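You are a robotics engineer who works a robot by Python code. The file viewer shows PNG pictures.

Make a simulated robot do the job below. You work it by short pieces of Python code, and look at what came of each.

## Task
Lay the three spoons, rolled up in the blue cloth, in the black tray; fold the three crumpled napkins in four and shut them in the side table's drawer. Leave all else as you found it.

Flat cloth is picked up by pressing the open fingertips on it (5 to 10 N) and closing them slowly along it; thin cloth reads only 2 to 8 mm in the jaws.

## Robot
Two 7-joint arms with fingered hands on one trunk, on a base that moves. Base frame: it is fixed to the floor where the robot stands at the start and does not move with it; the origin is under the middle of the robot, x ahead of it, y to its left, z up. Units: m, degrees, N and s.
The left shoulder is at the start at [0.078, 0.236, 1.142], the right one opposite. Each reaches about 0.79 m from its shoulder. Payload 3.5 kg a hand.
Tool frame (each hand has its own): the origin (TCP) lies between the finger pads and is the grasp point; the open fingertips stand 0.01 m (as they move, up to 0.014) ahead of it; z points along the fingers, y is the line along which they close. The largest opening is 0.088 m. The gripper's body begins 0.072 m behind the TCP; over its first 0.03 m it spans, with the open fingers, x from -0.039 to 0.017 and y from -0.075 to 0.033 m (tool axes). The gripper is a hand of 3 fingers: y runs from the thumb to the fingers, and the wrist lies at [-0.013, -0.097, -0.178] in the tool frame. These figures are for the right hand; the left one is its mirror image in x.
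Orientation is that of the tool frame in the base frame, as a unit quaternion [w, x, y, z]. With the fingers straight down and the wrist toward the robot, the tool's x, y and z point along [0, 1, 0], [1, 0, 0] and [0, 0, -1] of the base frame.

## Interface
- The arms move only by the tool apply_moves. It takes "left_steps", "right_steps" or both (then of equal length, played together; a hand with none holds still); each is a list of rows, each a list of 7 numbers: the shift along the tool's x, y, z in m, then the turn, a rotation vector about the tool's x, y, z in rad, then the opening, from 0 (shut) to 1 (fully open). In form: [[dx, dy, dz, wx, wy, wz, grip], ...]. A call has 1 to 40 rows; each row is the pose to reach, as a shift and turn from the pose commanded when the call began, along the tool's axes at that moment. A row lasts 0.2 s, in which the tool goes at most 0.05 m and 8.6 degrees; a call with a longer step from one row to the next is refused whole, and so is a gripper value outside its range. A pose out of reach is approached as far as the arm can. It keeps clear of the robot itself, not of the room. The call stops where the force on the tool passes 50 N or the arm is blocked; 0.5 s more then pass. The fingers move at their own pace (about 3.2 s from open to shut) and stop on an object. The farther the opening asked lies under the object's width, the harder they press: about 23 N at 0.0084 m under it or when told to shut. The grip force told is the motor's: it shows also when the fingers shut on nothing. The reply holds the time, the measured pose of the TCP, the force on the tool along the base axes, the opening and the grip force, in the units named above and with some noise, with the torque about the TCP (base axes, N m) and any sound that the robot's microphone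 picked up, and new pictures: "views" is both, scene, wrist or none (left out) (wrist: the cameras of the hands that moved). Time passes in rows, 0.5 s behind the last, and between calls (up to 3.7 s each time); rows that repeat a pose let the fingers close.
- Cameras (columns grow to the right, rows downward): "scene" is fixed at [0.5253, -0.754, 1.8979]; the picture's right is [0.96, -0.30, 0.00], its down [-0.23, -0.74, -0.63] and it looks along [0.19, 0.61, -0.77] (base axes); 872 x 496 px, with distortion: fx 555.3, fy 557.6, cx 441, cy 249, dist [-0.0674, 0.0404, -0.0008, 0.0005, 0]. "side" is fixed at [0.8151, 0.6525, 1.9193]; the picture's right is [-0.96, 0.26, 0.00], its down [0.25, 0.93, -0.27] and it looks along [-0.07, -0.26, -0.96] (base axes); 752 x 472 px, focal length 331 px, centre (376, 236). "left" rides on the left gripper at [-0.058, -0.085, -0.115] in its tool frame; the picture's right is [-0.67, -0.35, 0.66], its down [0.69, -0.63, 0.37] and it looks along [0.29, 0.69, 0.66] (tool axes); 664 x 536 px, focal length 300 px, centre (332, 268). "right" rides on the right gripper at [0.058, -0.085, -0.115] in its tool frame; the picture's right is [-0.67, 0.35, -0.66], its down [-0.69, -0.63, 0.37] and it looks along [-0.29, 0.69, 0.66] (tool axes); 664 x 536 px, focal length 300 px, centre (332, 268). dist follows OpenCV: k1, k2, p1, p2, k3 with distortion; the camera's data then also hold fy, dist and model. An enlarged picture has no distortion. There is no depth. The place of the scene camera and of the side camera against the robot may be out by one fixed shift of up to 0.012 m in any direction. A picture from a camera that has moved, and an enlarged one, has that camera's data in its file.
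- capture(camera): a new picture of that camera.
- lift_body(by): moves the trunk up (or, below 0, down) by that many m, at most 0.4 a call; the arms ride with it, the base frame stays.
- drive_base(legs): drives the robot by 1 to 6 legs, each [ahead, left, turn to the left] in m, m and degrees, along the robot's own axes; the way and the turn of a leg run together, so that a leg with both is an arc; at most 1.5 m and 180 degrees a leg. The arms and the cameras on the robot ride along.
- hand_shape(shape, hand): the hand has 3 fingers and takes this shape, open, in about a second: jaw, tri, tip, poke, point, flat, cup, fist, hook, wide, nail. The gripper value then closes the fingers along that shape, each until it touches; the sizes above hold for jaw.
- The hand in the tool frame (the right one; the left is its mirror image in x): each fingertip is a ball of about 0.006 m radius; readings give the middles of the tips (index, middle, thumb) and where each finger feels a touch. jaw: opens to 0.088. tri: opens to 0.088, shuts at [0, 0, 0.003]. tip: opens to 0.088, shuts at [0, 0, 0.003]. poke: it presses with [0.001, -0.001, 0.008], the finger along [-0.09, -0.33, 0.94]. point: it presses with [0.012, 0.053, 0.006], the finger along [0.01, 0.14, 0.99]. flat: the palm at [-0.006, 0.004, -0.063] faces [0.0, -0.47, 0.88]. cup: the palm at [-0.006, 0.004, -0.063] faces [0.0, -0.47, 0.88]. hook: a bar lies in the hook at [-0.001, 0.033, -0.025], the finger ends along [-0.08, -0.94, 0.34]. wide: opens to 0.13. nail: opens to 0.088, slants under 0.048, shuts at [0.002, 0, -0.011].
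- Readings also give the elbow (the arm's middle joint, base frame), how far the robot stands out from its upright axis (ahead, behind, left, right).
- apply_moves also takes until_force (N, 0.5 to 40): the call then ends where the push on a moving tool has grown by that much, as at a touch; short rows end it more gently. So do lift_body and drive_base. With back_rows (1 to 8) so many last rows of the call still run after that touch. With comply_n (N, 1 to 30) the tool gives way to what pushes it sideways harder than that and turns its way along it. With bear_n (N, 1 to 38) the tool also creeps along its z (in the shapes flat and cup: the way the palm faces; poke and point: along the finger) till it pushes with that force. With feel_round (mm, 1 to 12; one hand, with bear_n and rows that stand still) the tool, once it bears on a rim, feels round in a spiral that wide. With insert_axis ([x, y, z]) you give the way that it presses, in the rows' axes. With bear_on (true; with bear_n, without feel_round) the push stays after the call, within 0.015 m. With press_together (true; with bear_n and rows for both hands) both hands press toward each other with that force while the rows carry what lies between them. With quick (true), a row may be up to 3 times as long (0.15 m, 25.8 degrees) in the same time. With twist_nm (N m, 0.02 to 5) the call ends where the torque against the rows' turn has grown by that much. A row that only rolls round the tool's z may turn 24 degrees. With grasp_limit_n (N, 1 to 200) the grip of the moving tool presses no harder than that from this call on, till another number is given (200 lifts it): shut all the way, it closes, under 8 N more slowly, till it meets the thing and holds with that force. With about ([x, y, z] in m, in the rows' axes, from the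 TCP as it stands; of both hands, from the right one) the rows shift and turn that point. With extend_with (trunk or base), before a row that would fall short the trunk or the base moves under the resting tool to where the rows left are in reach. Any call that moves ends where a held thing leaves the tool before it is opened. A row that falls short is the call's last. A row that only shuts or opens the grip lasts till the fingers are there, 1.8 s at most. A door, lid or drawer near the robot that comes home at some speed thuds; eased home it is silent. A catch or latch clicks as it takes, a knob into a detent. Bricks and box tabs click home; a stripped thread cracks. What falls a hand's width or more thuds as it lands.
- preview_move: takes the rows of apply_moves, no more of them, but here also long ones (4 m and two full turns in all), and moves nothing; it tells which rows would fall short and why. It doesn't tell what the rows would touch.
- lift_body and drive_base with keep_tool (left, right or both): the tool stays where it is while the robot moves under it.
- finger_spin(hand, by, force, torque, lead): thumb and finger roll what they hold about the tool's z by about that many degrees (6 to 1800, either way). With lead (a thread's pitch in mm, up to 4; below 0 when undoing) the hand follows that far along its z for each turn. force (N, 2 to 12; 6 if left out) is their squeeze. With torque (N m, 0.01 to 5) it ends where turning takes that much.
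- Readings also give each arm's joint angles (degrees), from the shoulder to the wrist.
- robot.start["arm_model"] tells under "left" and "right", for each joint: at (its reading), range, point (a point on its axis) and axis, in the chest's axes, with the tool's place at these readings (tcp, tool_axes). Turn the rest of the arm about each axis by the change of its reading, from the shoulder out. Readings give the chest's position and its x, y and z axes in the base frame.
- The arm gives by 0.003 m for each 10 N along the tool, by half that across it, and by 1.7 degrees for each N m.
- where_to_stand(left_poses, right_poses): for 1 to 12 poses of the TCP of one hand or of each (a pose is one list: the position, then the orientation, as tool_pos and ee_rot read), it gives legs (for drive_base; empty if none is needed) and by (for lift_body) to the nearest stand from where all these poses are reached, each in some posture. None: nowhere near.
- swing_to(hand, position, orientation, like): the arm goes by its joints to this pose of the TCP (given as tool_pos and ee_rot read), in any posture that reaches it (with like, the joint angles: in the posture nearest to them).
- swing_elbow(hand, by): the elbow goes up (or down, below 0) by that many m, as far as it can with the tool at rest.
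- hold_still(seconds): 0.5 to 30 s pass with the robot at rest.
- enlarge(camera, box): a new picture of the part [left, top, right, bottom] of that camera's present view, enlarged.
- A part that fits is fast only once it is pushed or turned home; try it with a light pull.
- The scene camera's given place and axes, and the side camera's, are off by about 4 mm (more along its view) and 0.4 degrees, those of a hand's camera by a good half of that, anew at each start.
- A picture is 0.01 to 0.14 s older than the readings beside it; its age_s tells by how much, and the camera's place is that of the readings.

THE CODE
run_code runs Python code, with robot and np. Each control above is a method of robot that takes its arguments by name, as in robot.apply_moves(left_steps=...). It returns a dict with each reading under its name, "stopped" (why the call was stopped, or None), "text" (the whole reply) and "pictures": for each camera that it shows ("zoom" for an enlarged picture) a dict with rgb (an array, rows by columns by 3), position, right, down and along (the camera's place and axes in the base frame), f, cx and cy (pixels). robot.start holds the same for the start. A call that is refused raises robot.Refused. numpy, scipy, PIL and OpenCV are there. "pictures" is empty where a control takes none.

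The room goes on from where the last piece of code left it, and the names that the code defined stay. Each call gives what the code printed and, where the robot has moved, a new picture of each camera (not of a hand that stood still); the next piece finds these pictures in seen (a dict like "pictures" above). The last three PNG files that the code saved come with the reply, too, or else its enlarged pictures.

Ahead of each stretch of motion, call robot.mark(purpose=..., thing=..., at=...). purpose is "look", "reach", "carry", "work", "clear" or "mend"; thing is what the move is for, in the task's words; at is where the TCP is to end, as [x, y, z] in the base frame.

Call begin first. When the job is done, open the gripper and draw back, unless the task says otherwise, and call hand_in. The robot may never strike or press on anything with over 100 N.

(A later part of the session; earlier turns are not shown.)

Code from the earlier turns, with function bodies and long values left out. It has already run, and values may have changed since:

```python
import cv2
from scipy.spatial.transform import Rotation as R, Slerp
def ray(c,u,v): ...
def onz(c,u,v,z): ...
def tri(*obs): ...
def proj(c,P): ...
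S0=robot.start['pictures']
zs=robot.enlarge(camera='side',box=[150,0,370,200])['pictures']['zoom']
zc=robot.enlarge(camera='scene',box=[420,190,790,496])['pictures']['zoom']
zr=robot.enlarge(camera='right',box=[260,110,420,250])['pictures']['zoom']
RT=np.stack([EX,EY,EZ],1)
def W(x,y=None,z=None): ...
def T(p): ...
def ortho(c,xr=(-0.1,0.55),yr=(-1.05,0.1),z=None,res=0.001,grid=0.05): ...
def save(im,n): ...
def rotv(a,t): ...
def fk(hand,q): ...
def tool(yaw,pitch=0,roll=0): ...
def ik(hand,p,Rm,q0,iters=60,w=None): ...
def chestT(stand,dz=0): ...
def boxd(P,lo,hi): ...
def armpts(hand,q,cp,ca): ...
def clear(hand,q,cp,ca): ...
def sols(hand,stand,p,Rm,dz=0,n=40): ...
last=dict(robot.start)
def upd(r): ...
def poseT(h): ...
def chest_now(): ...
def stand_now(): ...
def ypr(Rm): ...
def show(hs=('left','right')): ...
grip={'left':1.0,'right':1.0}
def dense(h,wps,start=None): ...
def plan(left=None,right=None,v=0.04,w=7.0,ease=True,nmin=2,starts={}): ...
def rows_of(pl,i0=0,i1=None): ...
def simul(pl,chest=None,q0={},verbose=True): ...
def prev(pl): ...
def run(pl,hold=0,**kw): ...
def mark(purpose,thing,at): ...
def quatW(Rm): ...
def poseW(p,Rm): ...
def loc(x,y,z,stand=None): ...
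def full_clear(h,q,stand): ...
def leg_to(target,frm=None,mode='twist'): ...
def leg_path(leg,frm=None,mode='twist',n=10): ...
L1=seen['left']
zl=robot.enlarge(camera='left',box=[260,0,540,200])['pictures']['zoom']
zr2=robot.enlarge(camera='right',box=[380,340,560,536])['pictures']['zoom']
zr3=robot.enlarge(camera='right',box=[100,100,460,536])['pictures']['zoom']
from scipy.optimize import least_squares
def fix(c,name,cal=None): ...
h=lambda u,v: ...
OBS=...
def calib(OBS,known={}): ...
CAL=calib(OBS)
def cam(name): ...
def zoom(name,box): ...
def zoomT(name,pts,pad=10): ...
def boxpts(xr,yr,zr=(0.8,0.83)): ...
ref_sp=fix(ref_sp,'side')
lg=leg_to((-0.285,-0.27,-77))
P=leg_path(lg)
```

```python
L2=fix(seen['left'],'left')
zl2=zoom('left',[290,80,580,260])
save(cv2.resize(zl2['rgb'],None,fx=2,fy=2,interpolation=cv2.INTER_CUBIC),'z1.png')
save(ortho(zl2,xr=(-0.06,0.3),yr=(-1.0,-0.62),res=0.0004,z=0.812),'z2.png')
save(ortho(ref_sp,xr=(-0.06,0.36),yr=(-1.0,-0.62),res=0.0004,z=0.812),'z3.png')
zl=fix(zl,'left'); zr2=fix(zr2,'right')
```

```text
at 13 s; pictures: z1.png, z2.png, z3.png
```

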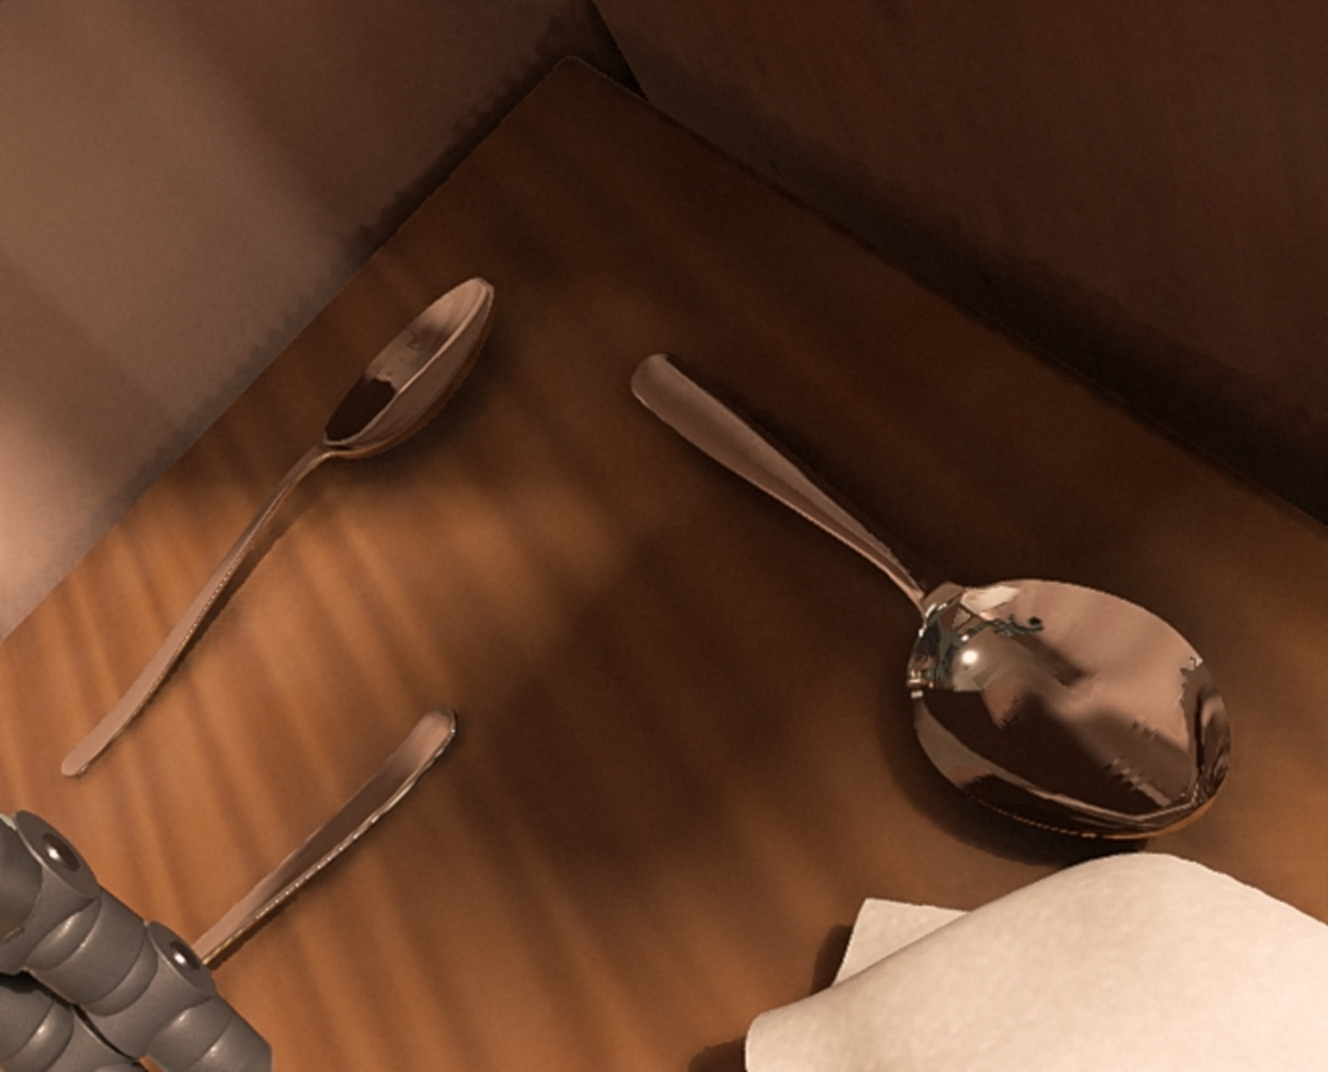

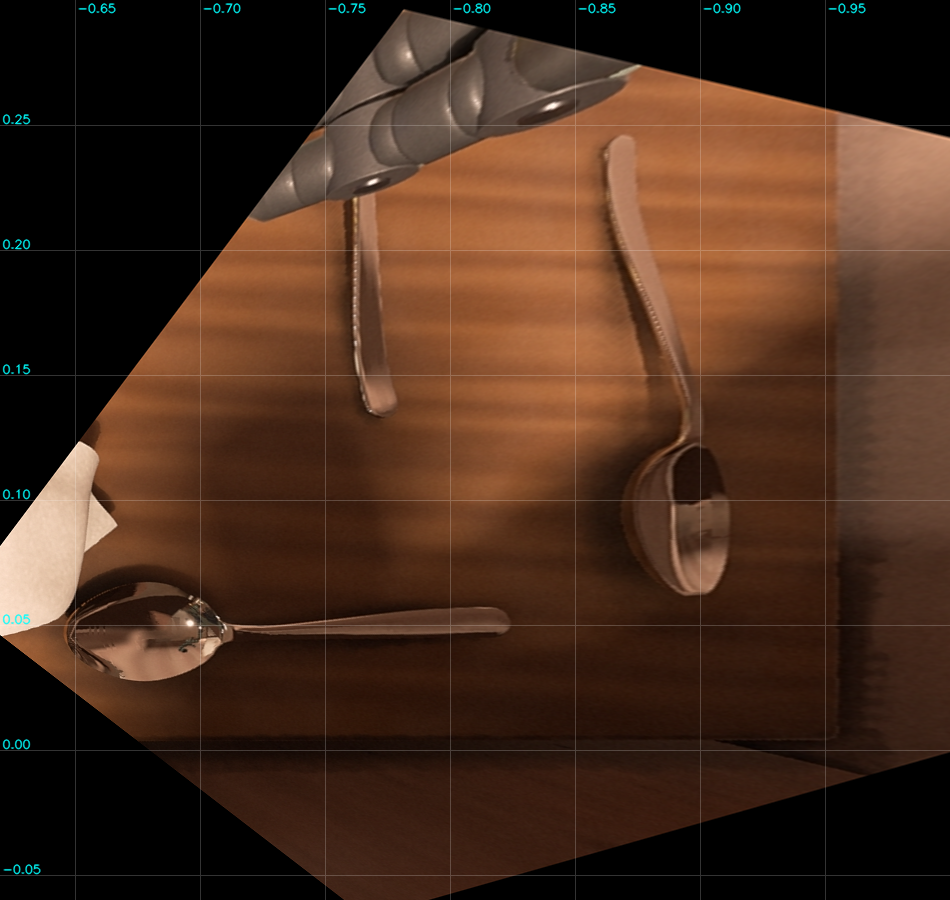

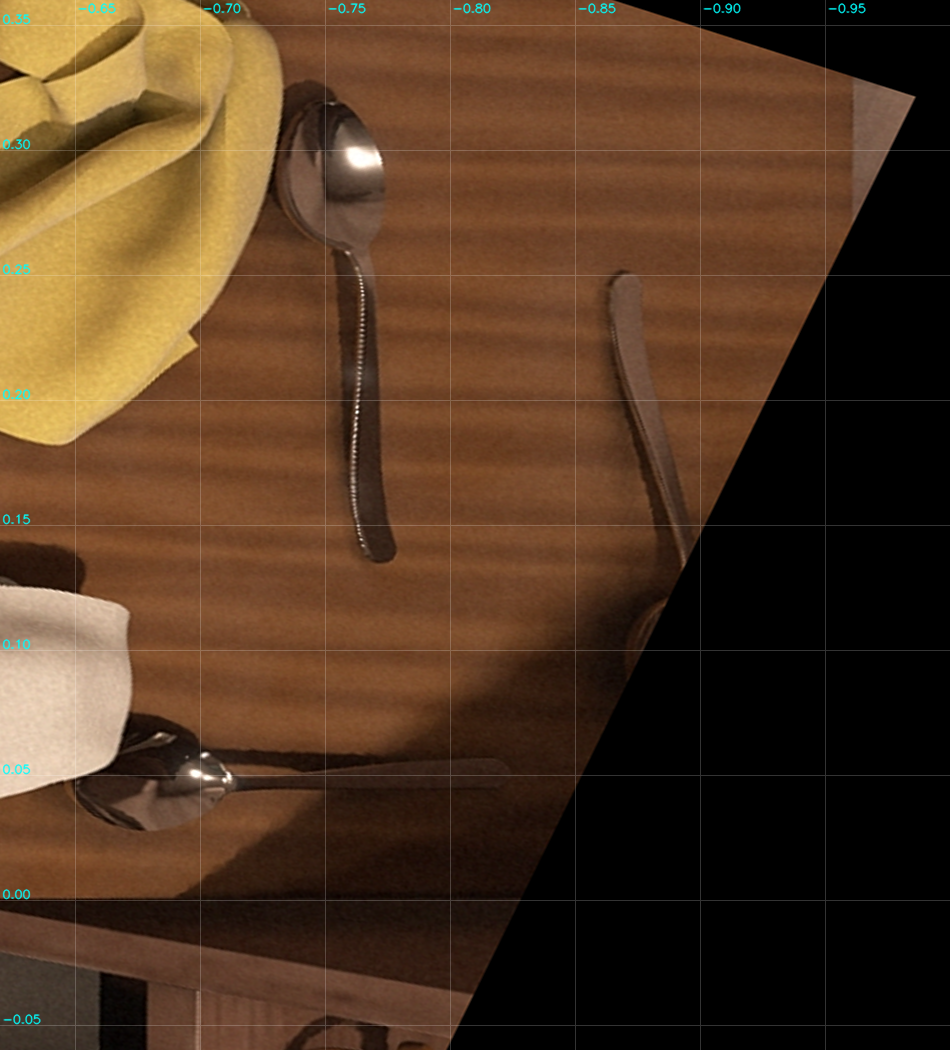

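```python
def triT(*o):
    p,e=tri(*o); return T(p),e
def onT(c,uv,z): return T(onz(c,*uv,z))
def onplane(c,uv,p0,n):
    o,d=ray(c,*uv); o=T(o); d=RT.T@d; return o+d*((np.array(p0)-o)@np.array(n))/(d@np.array(n))
print('A neck',triT((zl2,*h(932,592)),(zr2,*h(735,757)),(ref_sp,517,143)))
print('A tip',triT((zl2,*h(1205,800)),(zr2,*h(597,580))))
print('A end',onT(zl2,h(642,362),0.803),onT(ref_sp,(453,30),0.803))
print('B neck',triT((zl,*h(295,405)),(zr2,*h(663,362)),(ref_sp,193,197)))
print('B tip',triT((zr2,*h(605,251)),(ref_sp,110,236)))
print('B end',onT(zl2,h(450,712),0.803),onT(ref_sp,(362,125),0.803))
print('C end',onT(zl2,h(68,774),0.803),onT(ref_sp,(152,82),0.803))
for z in (0.810,0.813): print('C neck',onT(zl2,h(326,447),z),'tip',onT(zl2,h(485,281),z))
for uv in [(745,765),(765,790),(790,830),(810,865),(822,886)]: print(onplane(zr2,h(*uv),(0.0485,0,0),(1,0,0)))
for uv in [(668,372),(682,420),(697,490),(712,560),(735,640),(757,685)]: print('B',onplane(zr2,h(*uv),(0,-0.765,0),(0.14,1,0))*1)
print('bookcase edge', onplane(L2,(624,193),(0,-0.69,0),(0,1,0)), onplane(L2,(620,20),(0,-0.69,0),(0,1,0)))
```

```text
A neck (array([ 0.048 , -0.7071,  0.8167]), [0.0016, 0.0005, 0.0015])
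A tip (array([ 0.0463, -0.6413,  0.8203]), [0.0015, 0.0015])
A end [ 0.0494 -0.8353  0.803 ] [ 0.0488 -0.8337  0.803 ]
B neck (array([ 0.2577, -0.7513,  0.819 ]), [0.0017, 0.0016, 0.0022])
B tip (array([ 0.3187, -0.7409,  0.8184]), [0.0052, 0.0052])
B end [ 0.1356 -0.7831  0.803 ] [ 0.1348 -0.7825  0.803 ]
C end [ 0.2498 -0.8788  0.803 ] [ 0.2511 -0.8817  0.803 ]
C neck [ 0.1235 -0.8987  0.81  ] tip [ 0.062 -0.902  0.81 ]
C neck [ 0.1231 -0.8939  0.813 ] tip [ 0.0624 -0.8972  0.813 ]
[ 0.0485 -0.7105  0.8174]
[ 0.0485 -0.7199  0.8172]
[ 0.0485 -0.7342  0.8152]
[ 0.0485 -0.7465  0.8131]
[ 0.0485 -0.754   0.8118]
B [ 0.3344 -0.8118  0.7978]
B [ 0.2979 -0.8067  0.7986]
B [ 0.2519 -0.8003  0.7974]
B [ 0.2113 -0.7946  0.7963]
B [ 0.1691 -0.7887  0.7973]
B [ 0.1461 -0.7855  0.8009]
bookcase edge [-0.0365 -0.69    0.7114] [-0.0374 -0.69    0.8853]
at 13 s; pictures: none, as the robot has not moved
```

```python
gC=np.array([0.146,-0.886,0.817]); RC=tool(-86.7)
pl=plan(left=[((0.152,-0.80,0.90),tool(-85),0.38),(gC+[0,0,0.03],RC,0.36)])
simul(pl); prev(pl)
mark('reach','the far spoon',gC)
r=run(pl); show(['left'])
zl3=zoomT('left',boxpts((0.04,0.27),(-0.85,-0.92),(0.8,0.85)))
def overlay(c,pts,scale=2,col=(0,255,0)):
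    im=cv2.resize(c['rgb'],None,fx=scale,fy=scale,interpolation=cv2.INTER_CUBIC)
    for p in pts:
        u,v=(proj(c,W(p))+0.5)*scale-0.5; cv2.drawMarker(im,(int(round(u)),int(round(v))),col,cv2.MARKER_CROSS,14,1)
    return im
def tips(hd):
    p,Rm=poseT(hd); return [p+Rm@np.array(t) for t in last[hd+'_fingertips']]
save(overlay(zl3,[(0.146,-0.886,0.814),(0.123,-0.8875,0.817),(0.25,-0.88,0.803),(0.062,-0.891,0.818)]+tips('left')),'z1.png')
```

```text
left rows 10 bad [] {'book': 0.098, 'table': 0.087, 'wall': 0.104, 'thermos': 0.357} q end [ 71.  48. -60.  55.  84. -54.  29.] elb [ 0.16 -0.5   1.07] max dq 11.0
every row is in reach
left fingertips at the last pose, as now bent (base frame): [[1.031, -0.847, 0.846], [1.044, -0.842, 0.846], [1.023, -0.797, 0.847]]
t 16.6 stand [ -0.287  -0.268 -77.1  ] stopped None
left [ 0.1455 -0.8857  0.8489] ypr [-86.6   0.1  -0.1] w 0.0324 gf 0.1 F [-1.4 -0.  -1.1] q [70, 49, -58, 58, 83, -55, 30] elb [ 0.16 -0.5   1.07] {'book': 0.098, 'table': 0.091, 'wall': 0.108, 'thermos': 0.506}
  | left joints allow a turn about the tool's z of: [30.0, -80.0]
at 17 s; pictures: scene, left, side, z1.png
```

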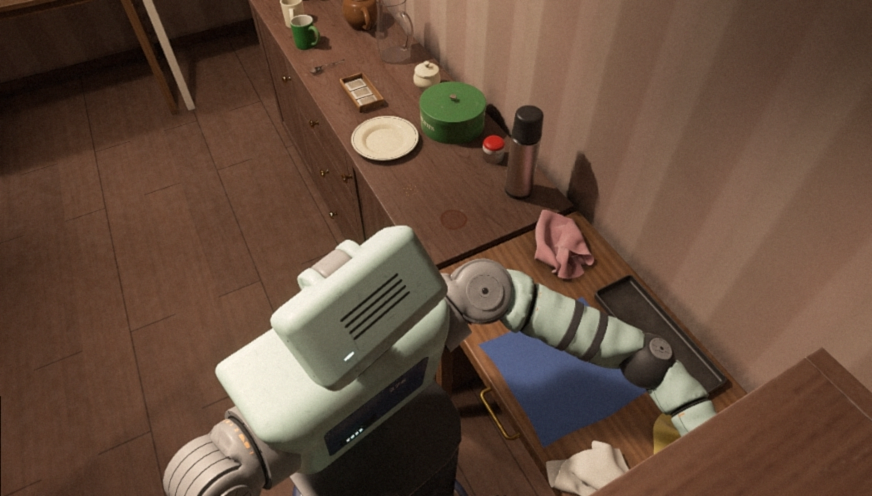

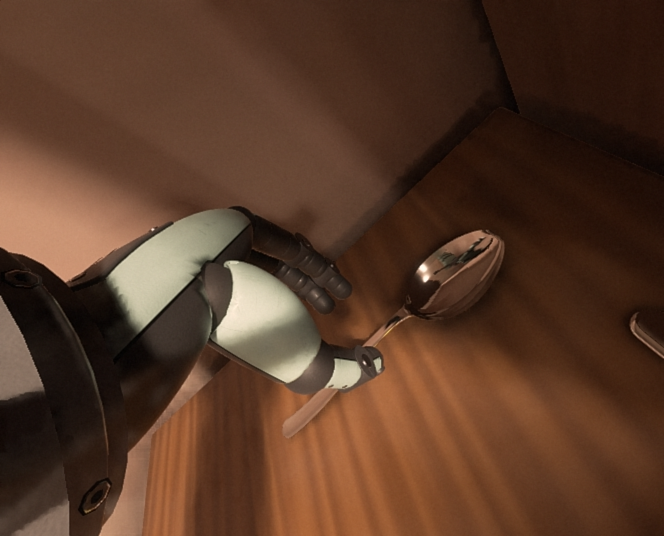

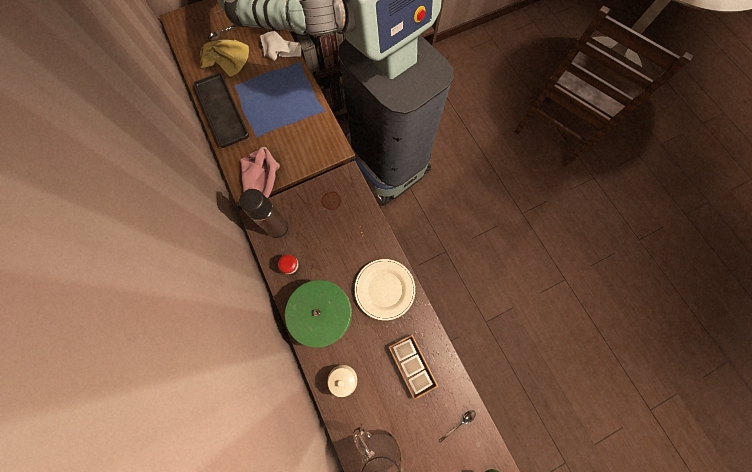

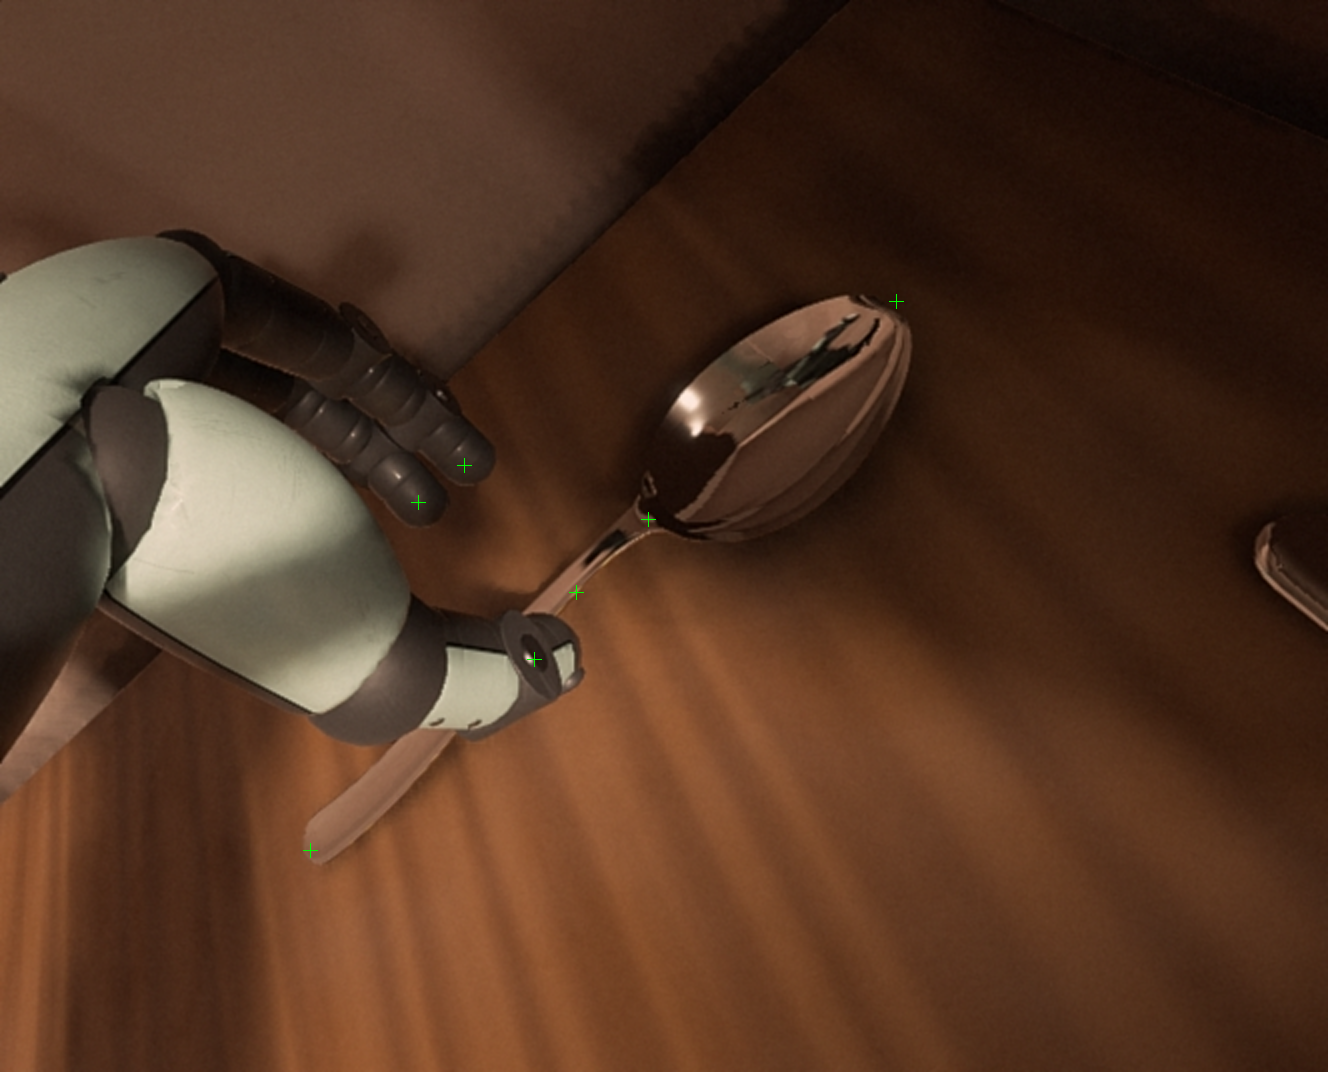

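```python
print(triT((zl3,*h(645,512)),(zl2,*h(326,447))), triT((zl3,*h(888,305)),(zl2,*h(485,281))))
def setgrip(n=1,**kw):
    g={k:kw.pop(k) for k in ('left','right') if k in kw}
    r=upd(robot.apply_moves(**{k+'_steps':[[0,0,0,0,0,0,float(v)]]*n for k,v in g.items()},**kw))
    grip.update(g); return r
gC=np.array([0.145,-0.8865,0.818])
r=run(plan(left=[(gC,RC,0.25)],v=0.015)); show(['left'])
r=setgrip(left=0.0,grasp_limit_n=12); show(['left']); print(r['text'])
```

```text
(array([ 0.123 , -0.89  ,  0.8156]), [0.0002, 0.0002]) (array([ 0.0629, -0.8927,  0.8158]), [0.0001, 0.0001])
t 17.9 stand [ -0.287  -0.268 -77.1  ] stopped None
left [ 0.1447 -0.887   0.8181] ypr [-86.7   0.1  -0.1] w 0.022 gf 0.0 F [-1.8  1.9 -0.1] q [68, 46, -58, 54, 81, -51, 28] elb [ 0.15 -0.5   1.05] {'book': 0.098, 'table': 0.061, 'wall': 0.106, 'thermos': 0.506}
  | left joints allow a turn about the tool's z of: [30.0, -70.0]
t 20.0 stand [ -0.287  -0.268 -77.1  ] stopped None
left [ 0.1449 -0.8868  0.818 ] ypr [-86.6   0.1  -0.1] w 0.0 gf 11.9 F [-1.7  1.9 -0.1] q [68, 46, -58, 54, 81, -51, 28] elb [ 0.15 -0.5   1.05] {'book': 0.098, 'table': 0.062, 'wall': 0.106, 'thermos': 0.505}
  | left_touch: [[-0.0049, 0.0023, -0.0095], -, -]
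  | left joints allow a turn about the tool's z of: [30.0, -70.0]
t: 20.0
left_tool_pos: [1.0294, -0.8225, 0.818]
left_ee_rot: [0.001, 0.992, 0.125, -0.001]
left_wrist_force: [-2.0, 1.5, -0.1]
left_mean force: [-2.03, 1.48, 0.0]
left_ft_torque: [-0.16, -0.13, 0.01]
left_gripper_width: 0.0
left_finger_force: 11.9
left_shape: jaw
left_fingertips: [[-0.006, 0.001, 0.0029], [0.0091, 0.0027, 0.0014], [0.0012, -0.0034, 0.001]]
left_touch: [[-0.0049, 0.0023, -0.0095], -, -]
left_joint angles: [68.5, 45.9, -58.4, 53.8, 80.9, -51.4, 27.5]
left_elbow: [0.966, -0.445, 1.052]
right_tool_pos: [0.6584, -0.5589, 0.9101]
right_ee_rot: [0.146, 0.666, 0.714, 0.158]
right_wrist_force: [-0.8, 0.5, -2.3]
right_mean force: [-0.87, 0.5, -2.34]
right_ft_torque: [0.08, -0.3, 0.0]
right_gripper_width: 0.0878
right_finger_force: 0.0
right_shape: jaw
right_fingertips: [[0.0048, 0.0487, 0.0016], [-0.0094, 0.0491, 0.0027], [0.0002, -0.0501, 0.0006]]
right_joint angles: [25.5, 20.8, -41.1, 139.7, 57.8, -82.7, 25.3]
right_elbow: [0.266, -0.587, 0.859]
left joints allow a turn about the tool's z of: [30.0, -70.0]
trunk travel left (down, up): [-0.213, 0.242]
robot x, y, heading: [0.4869, -0.2977, -66.1]
stands out: [0.74, 0.26, 0.45, 0.39]
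chest position: [0.4941, -0.3178, 1.1353]
chest axes: [[0.4018, -0.902, -0.1578], [0.9134, 0.407, -0.0006], [0.0648, -0.1439, 0.9875]]
at 20 s; pictures: scene, left, side
```

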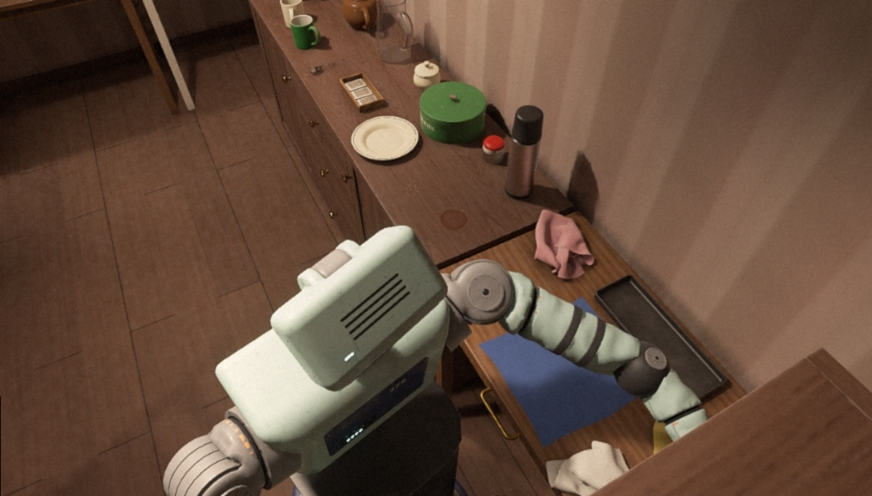

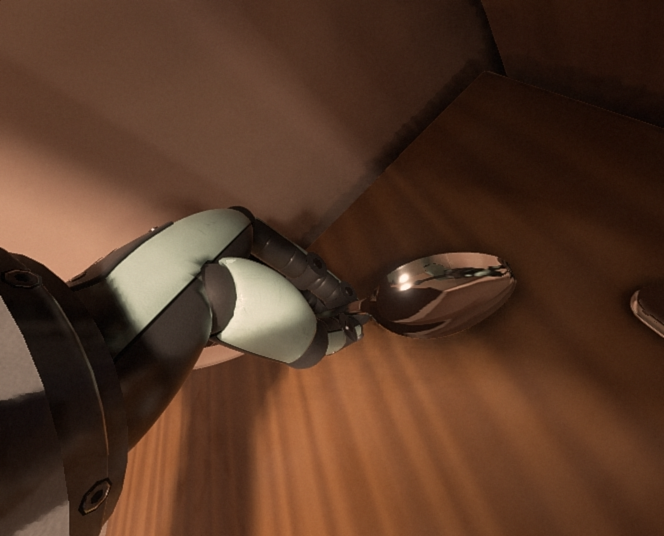

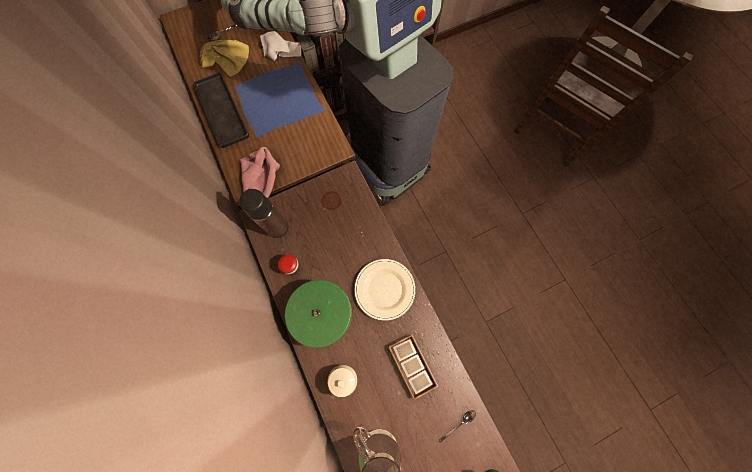

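```python
zl4=zoom('left',[170,200,540,420])
save(overlay(zl4,[(0.146,-0.888,0.815),(0.123,-0.89,0.8156),(0.25,-0.88,0.803),(0.0629,-0.8927,0.8158)]+tips('left')),'z1.png')
zs4=zoom('side',[200,0,290,56]); save(cv2.resize(zs4['rgb'],None,fx=1.5,fy=1.5),'z2.png')
```

```text
at 20 s; pictures: z1.png, z2.png
```

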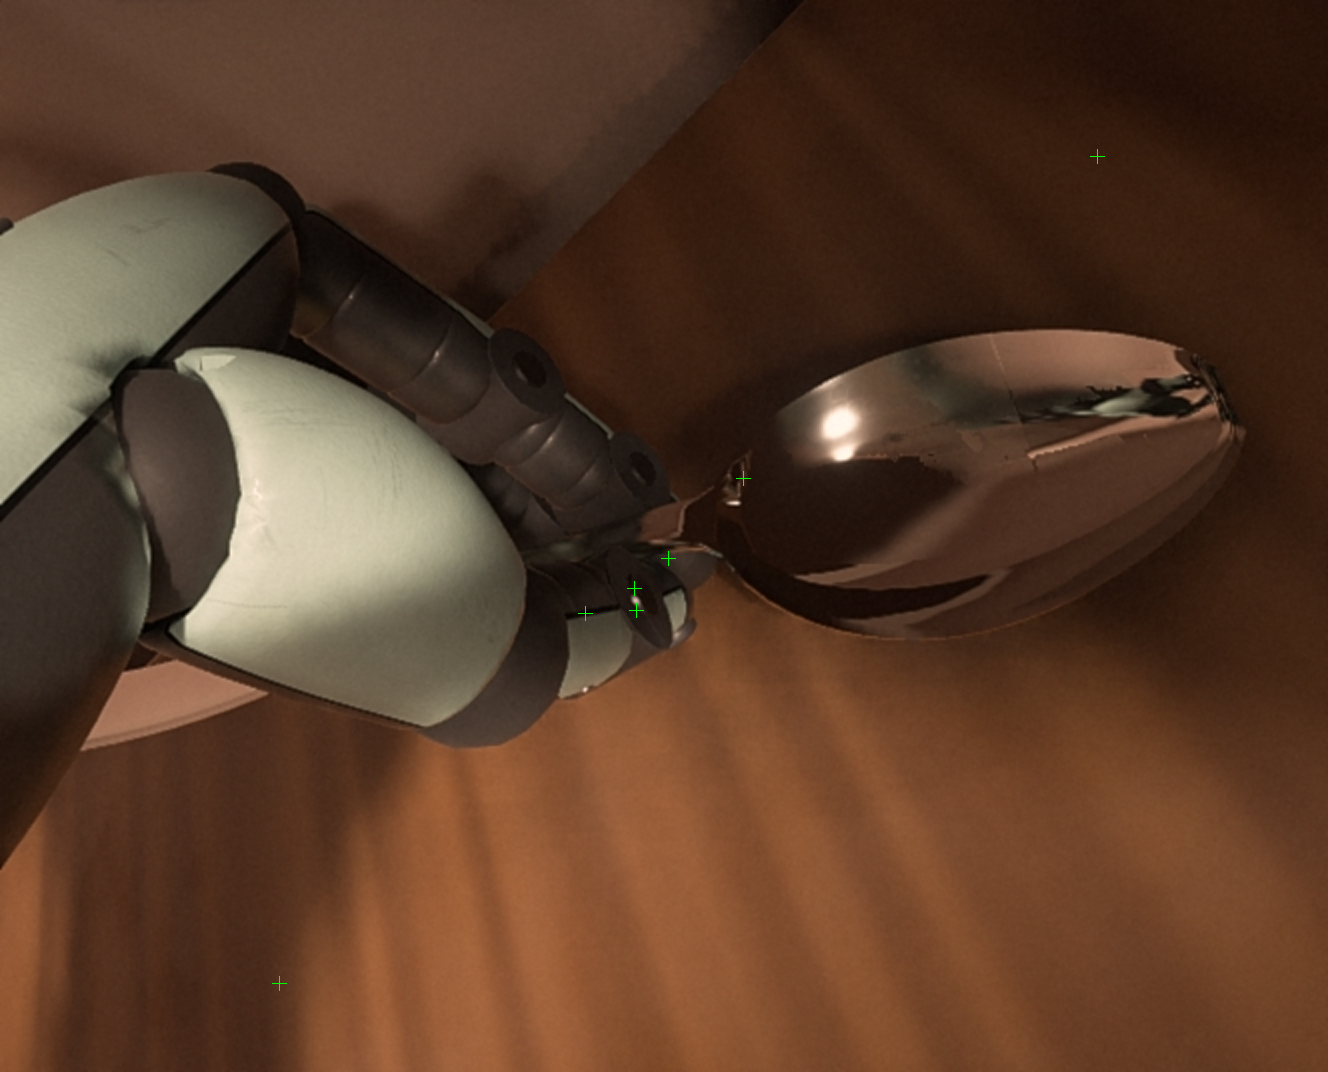

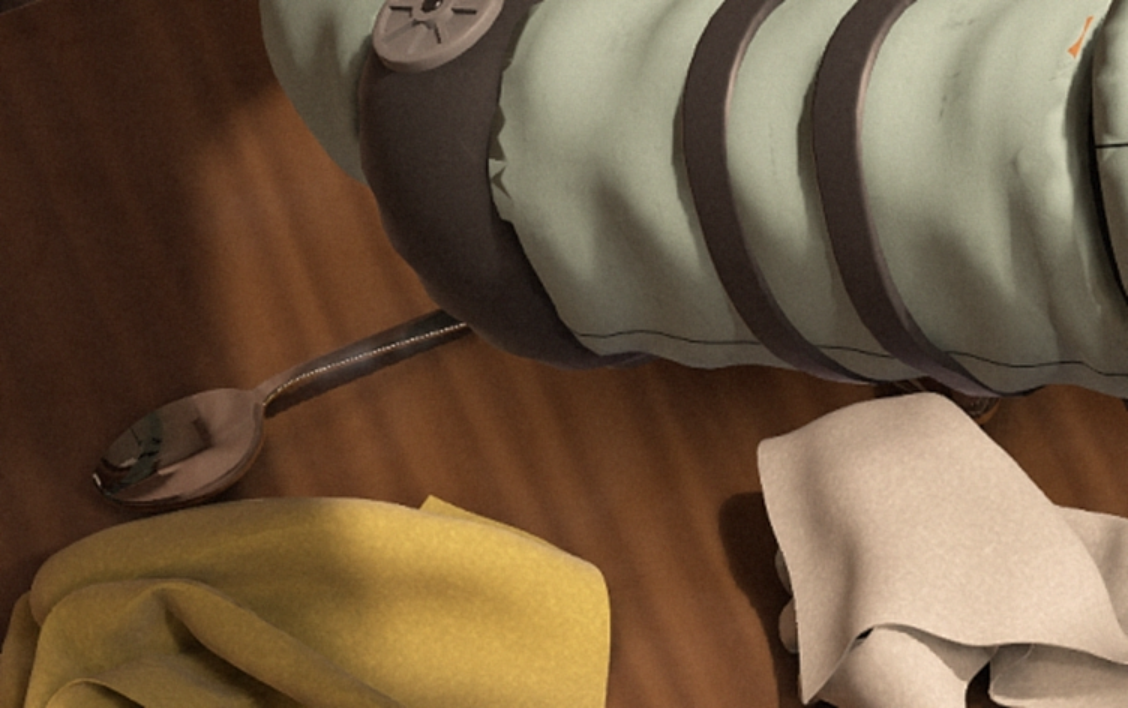

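```python
mark('mend','the far spoon',gC+[0.015,0,0.01])
r=setgrip(left=0.3); show(['left'])
zl4=zoom('left',[150,200,560,480])
save(overlay(zl4,tips('left')),'z1.png')
save(ortho(zl4,xr=(0.03,0.28),yr=(-0.96,-0.82),res=0.0003,z=0.814,grid=0.02),'z2.png')
```

```text
t 21.4 stand [ -0.287  -0.268 -77.1  ] stopped None
left [ 0.145  -0.8868  0.8182] ypr [-86.6   0.1  -0.1] w 0.0259 gf 0.1 F [-1.7  1.9 -0.1] q [68, 46, -58, 54, 81, -51, 28] elb [ 0.15 -0.5   1.05] {'book': 0.097, 'table': 0.062, 'wall': 0.106, 'thermos': 0.506}
  | left joints allow a turn about the tool's z of: [30.0, -70.0]
at 21 s; pictures: scene, left, side, z1.png, z2.png
```

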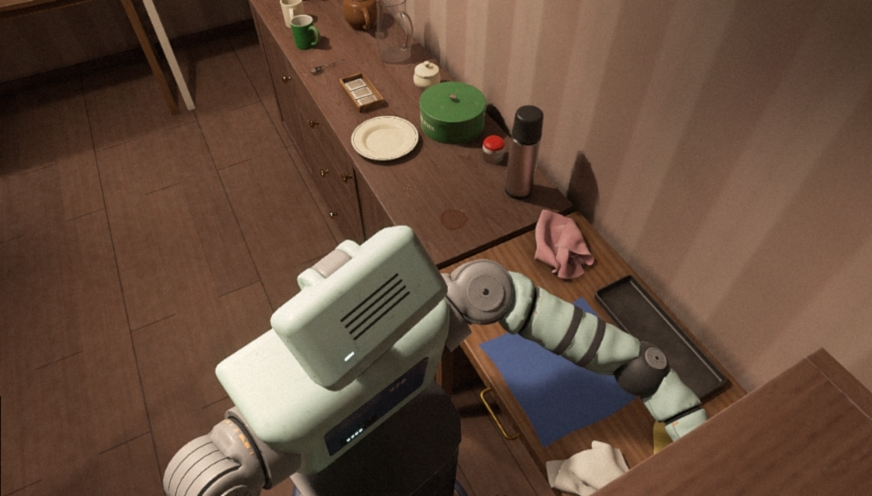

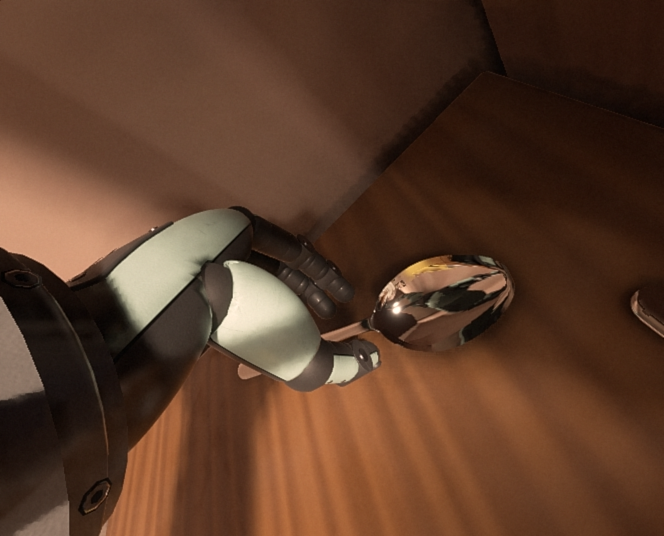

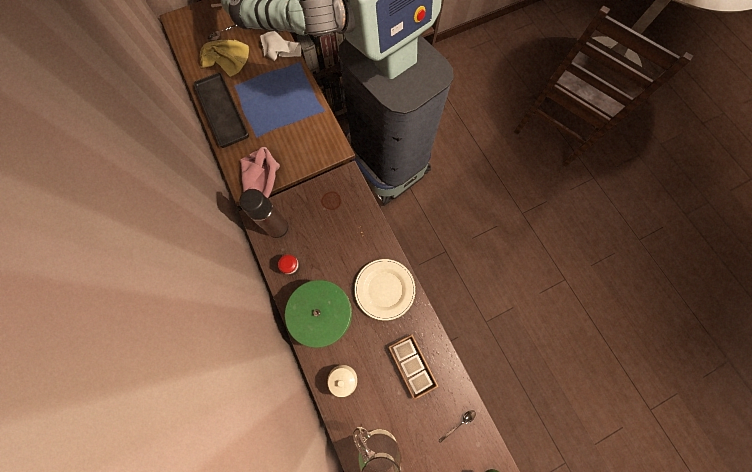

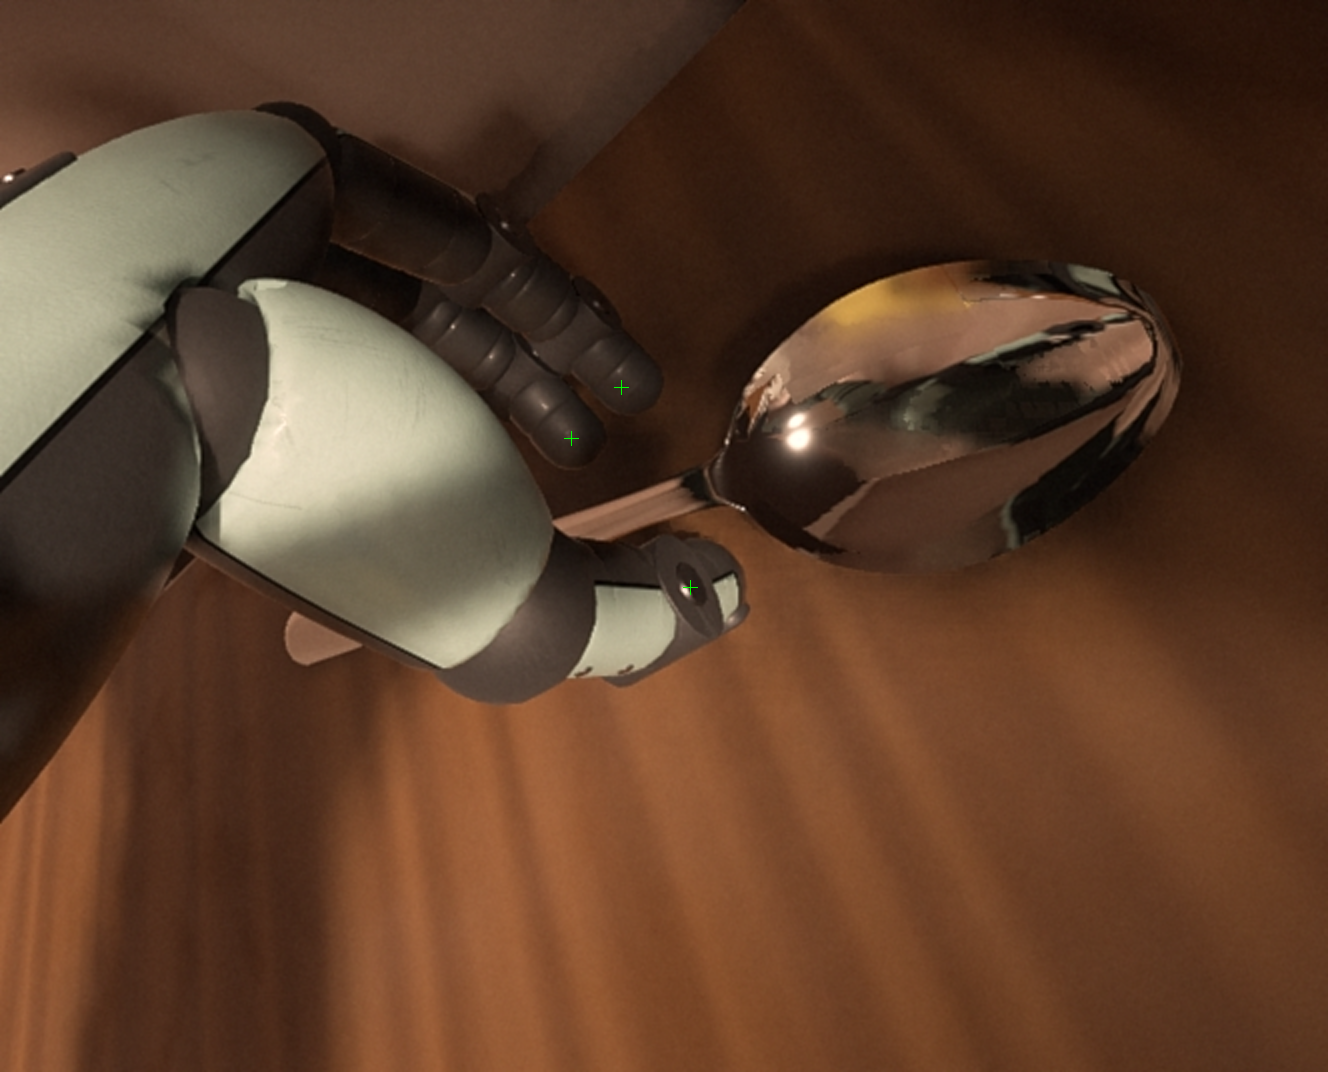

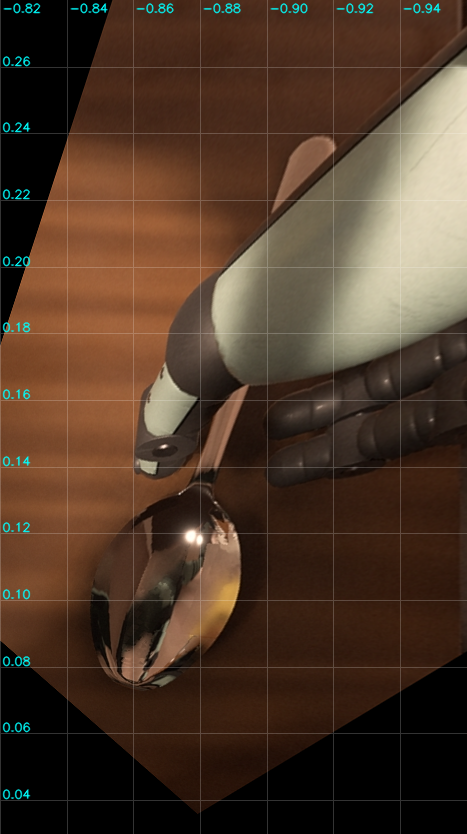

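```python
J=onT(zl4,h(715,482),0.8155); E=onT(zl4,h(290,642),0.803); print(J,E,np.linalg.norm(J-E))
d=(E-J)[:2]/np.linalg.norm((E-J)[:2]); ang=np.degrees(np.arctan2(d[1],d[0])); print(ang)
gC=np.r_[J[:2]+d*0.038,0.8155]; RC=tool(ang-90,0,-7); print(gC)
pl=plan(left=[(gC,RC,0.25)],v=0.012,w=5); simul(pl)
r=run(pl); show(['left'])
r=setgrip(left=0.0,grasp_limit_n=6); show(['left']); print(last['left_fingertips'])
zl4=zoom('left',[150,200,560,480])
save(overlay(zl4,tips('left')),'z1.png')
```

```text
[ 0.1334 -0.8792  0.8155] [ 0.252  -0.9249  0.803 ] 0.12769027927288004
-21.06611346304665
[ 0.1689 -0.8929  0.8155]
left rows 7 bad [5, 6, 7] {'book': 0.097, 'table': 0.05, 'wall': 0.097, 'thermos': 0.506} q end [ 77.  31. -50.   6. 126. -69. -39.] elb [ 0.08 -0.56  1.07] max dq 22.0
t 23.1 stand [ -0.287  -0.268 -77.1  ] stopped None
left [ 0.1626 -0.8916  0.8155] ypr [-104.9   -0.8   -4.8] w 0.0227 gf 0.1 F [-0.6  1.3 -2.1] q [77, 31, -45, 9, 113, -62, -32] elb [ 0.08 -0.56  1.07] {'book': 0.124, 'table': 0.059, 'wall': 0.098, 'thermos': 0.507}
  | left hand out of reach, approached as far as the arm can: row 6 (row 6: the arm is stretched; short by 0.006 m and 5.0 degrees)
  | left joints allow a turn about the tool's z of: [0.0, 0.0]
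t 25.0 stand [ -0.287  -0.268 -77.1  ] stopped None
left [ 0.1626 -0.8916  0.8153] ypr [-104.8   -0.8   -4.8] w 0.0025 gf 0.0 F [-0.3  0.8 -2.1] q [77, 31, -45, 9, 113, -62, -32] elb [ 0.08 -0.56  1.07] {'book': 0.124, 'table': 0.058, 'wall': 0.098, 'thermos': 0.508}
  | left joints allow a turn about the tool's z of: [0.0, 0.0]
[[-0.0053, 0.0038, 0.0033], [0.0083, 0.0034, 0.0027], [-0.0004, -0.0071, 0.0014]]
at 25 s; pictures: scene, left, side, z1.png
```

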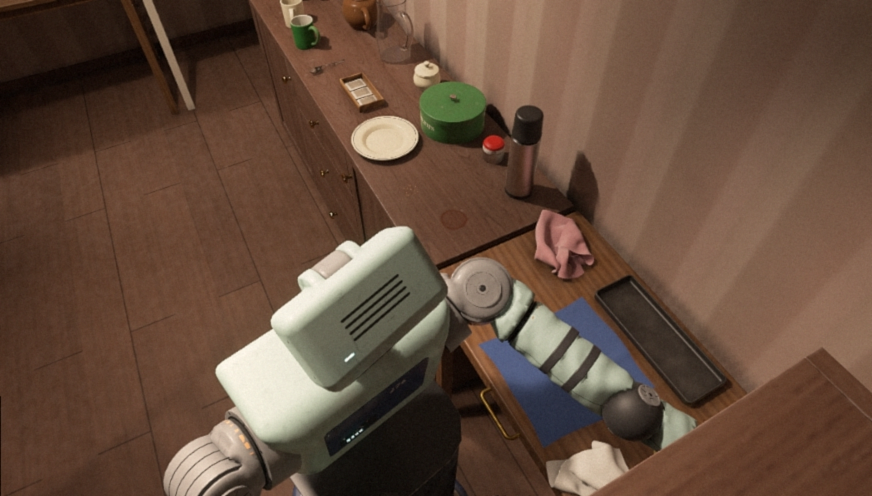

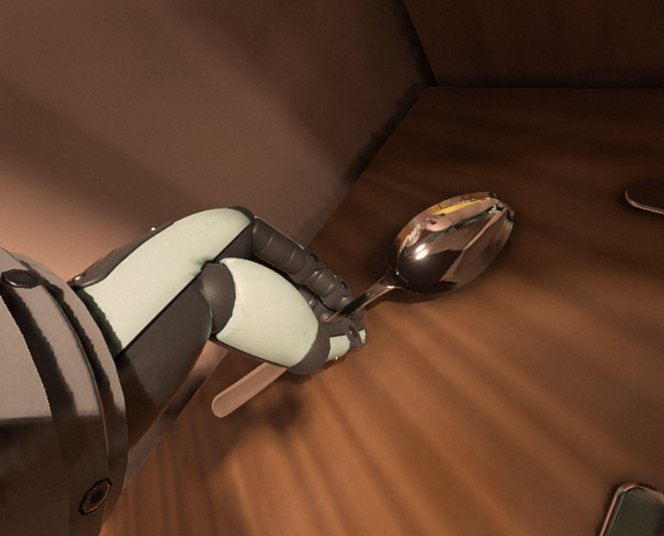

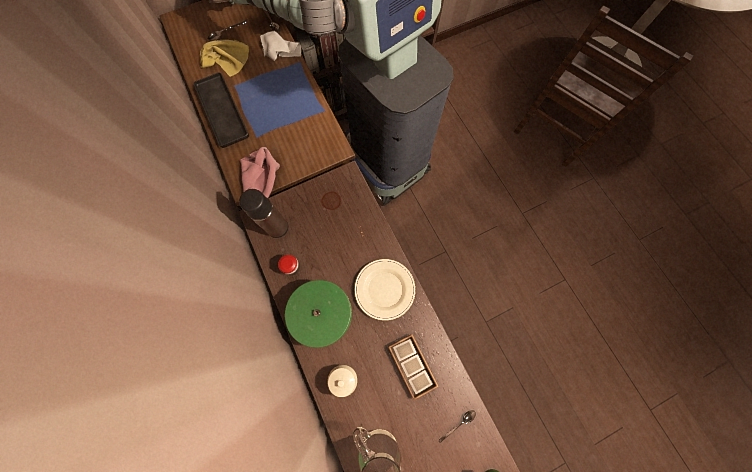

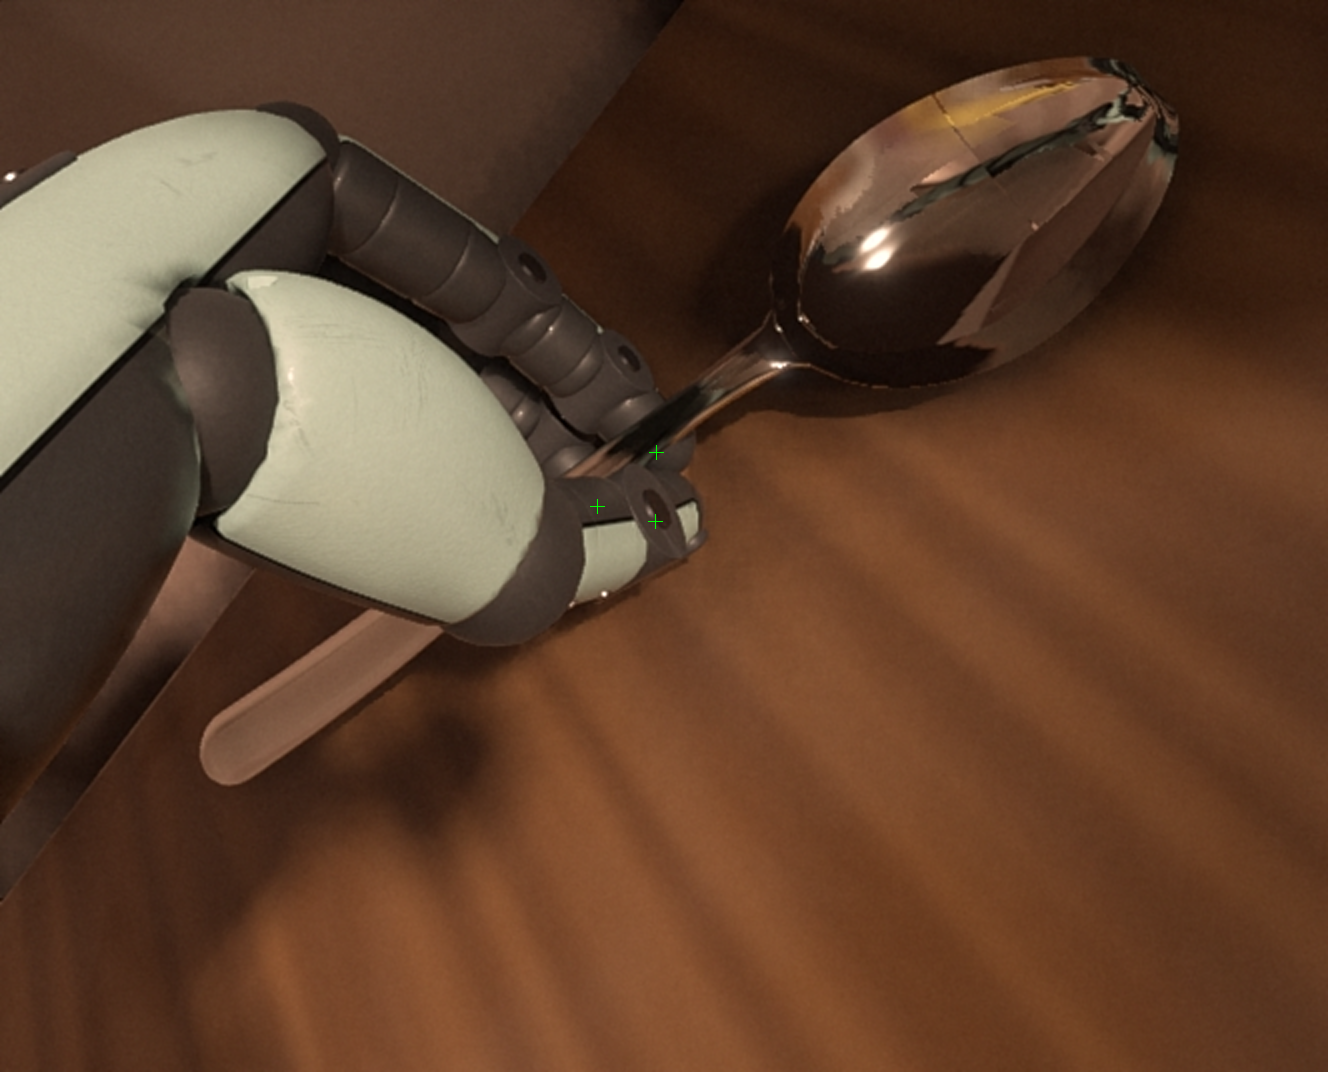

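```python
c=robot.capture(camera='left'); print(c['text'])
z5=zoom('left',[295,255,405,365]); save(overlay(z5,tips('left')),'z1.png')
# spoon pose from three points, known lengths
uv={'tip':h(1150,92),'J':h(785,338),'E':h(208,772)}
rays={k:ray(zl4,*v) for k,v in uv.items()}
for zj in [0.815,0.818,0.821]:
    Jp=onT(zl4,uv['J'],zj)
    def along(k,L):
        o,d=rays[k];o=T(o);d=RT.T@d; b=d@(o-Jp); cc=(o-Jp)@(o-Jp)-L*L; s=np.sqrt(max(b*b-cc,0)); return [(o+d*(-b+x*s)).round(4) for x in(1,-1)]
    print(Jp,along('tip',0.061),along('E',0.1277))
print(tips('left'))
```

```text
taken
[ 0.1298 -0.8857  0.815 ] [array([ 0.072 , -0.8676,  0.808 ]), array([ 0.0893, -0.8489,  0.842 ])] [array([ 0.2522, -0.9213,  0.8221]), array([ 0.1541, -0.8156,  0.919 ])]
[ 0.13   -0.8835  0.818 ] [array([ 0.0719, -0.8676,  0.8079]), array([ 0.0922, -0.8458,  0.8476])] [array([ 0.252 , -0.921 ,  0.8223]), array([ 0.151 , -0.8124,  0.9219])]
[ 0.1302 -0.8813  0.821 ] [array([ 0.0721, -0.8674,  0.8083]), array([ 0.0948, -0.843 ,  0.8527])] [array([ 0.2516, -0.9206,  0.8227]), array([ 0.1481, -0.8092,  0.9249])]
[array([ 0.1563, -0.8938,  0.8124]), array([ 0.1696, -0.8969,  0.8119]), array([ 0.164 , -0.8846,  0.814 ])]
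at 25 s; pictures: z1.png
```

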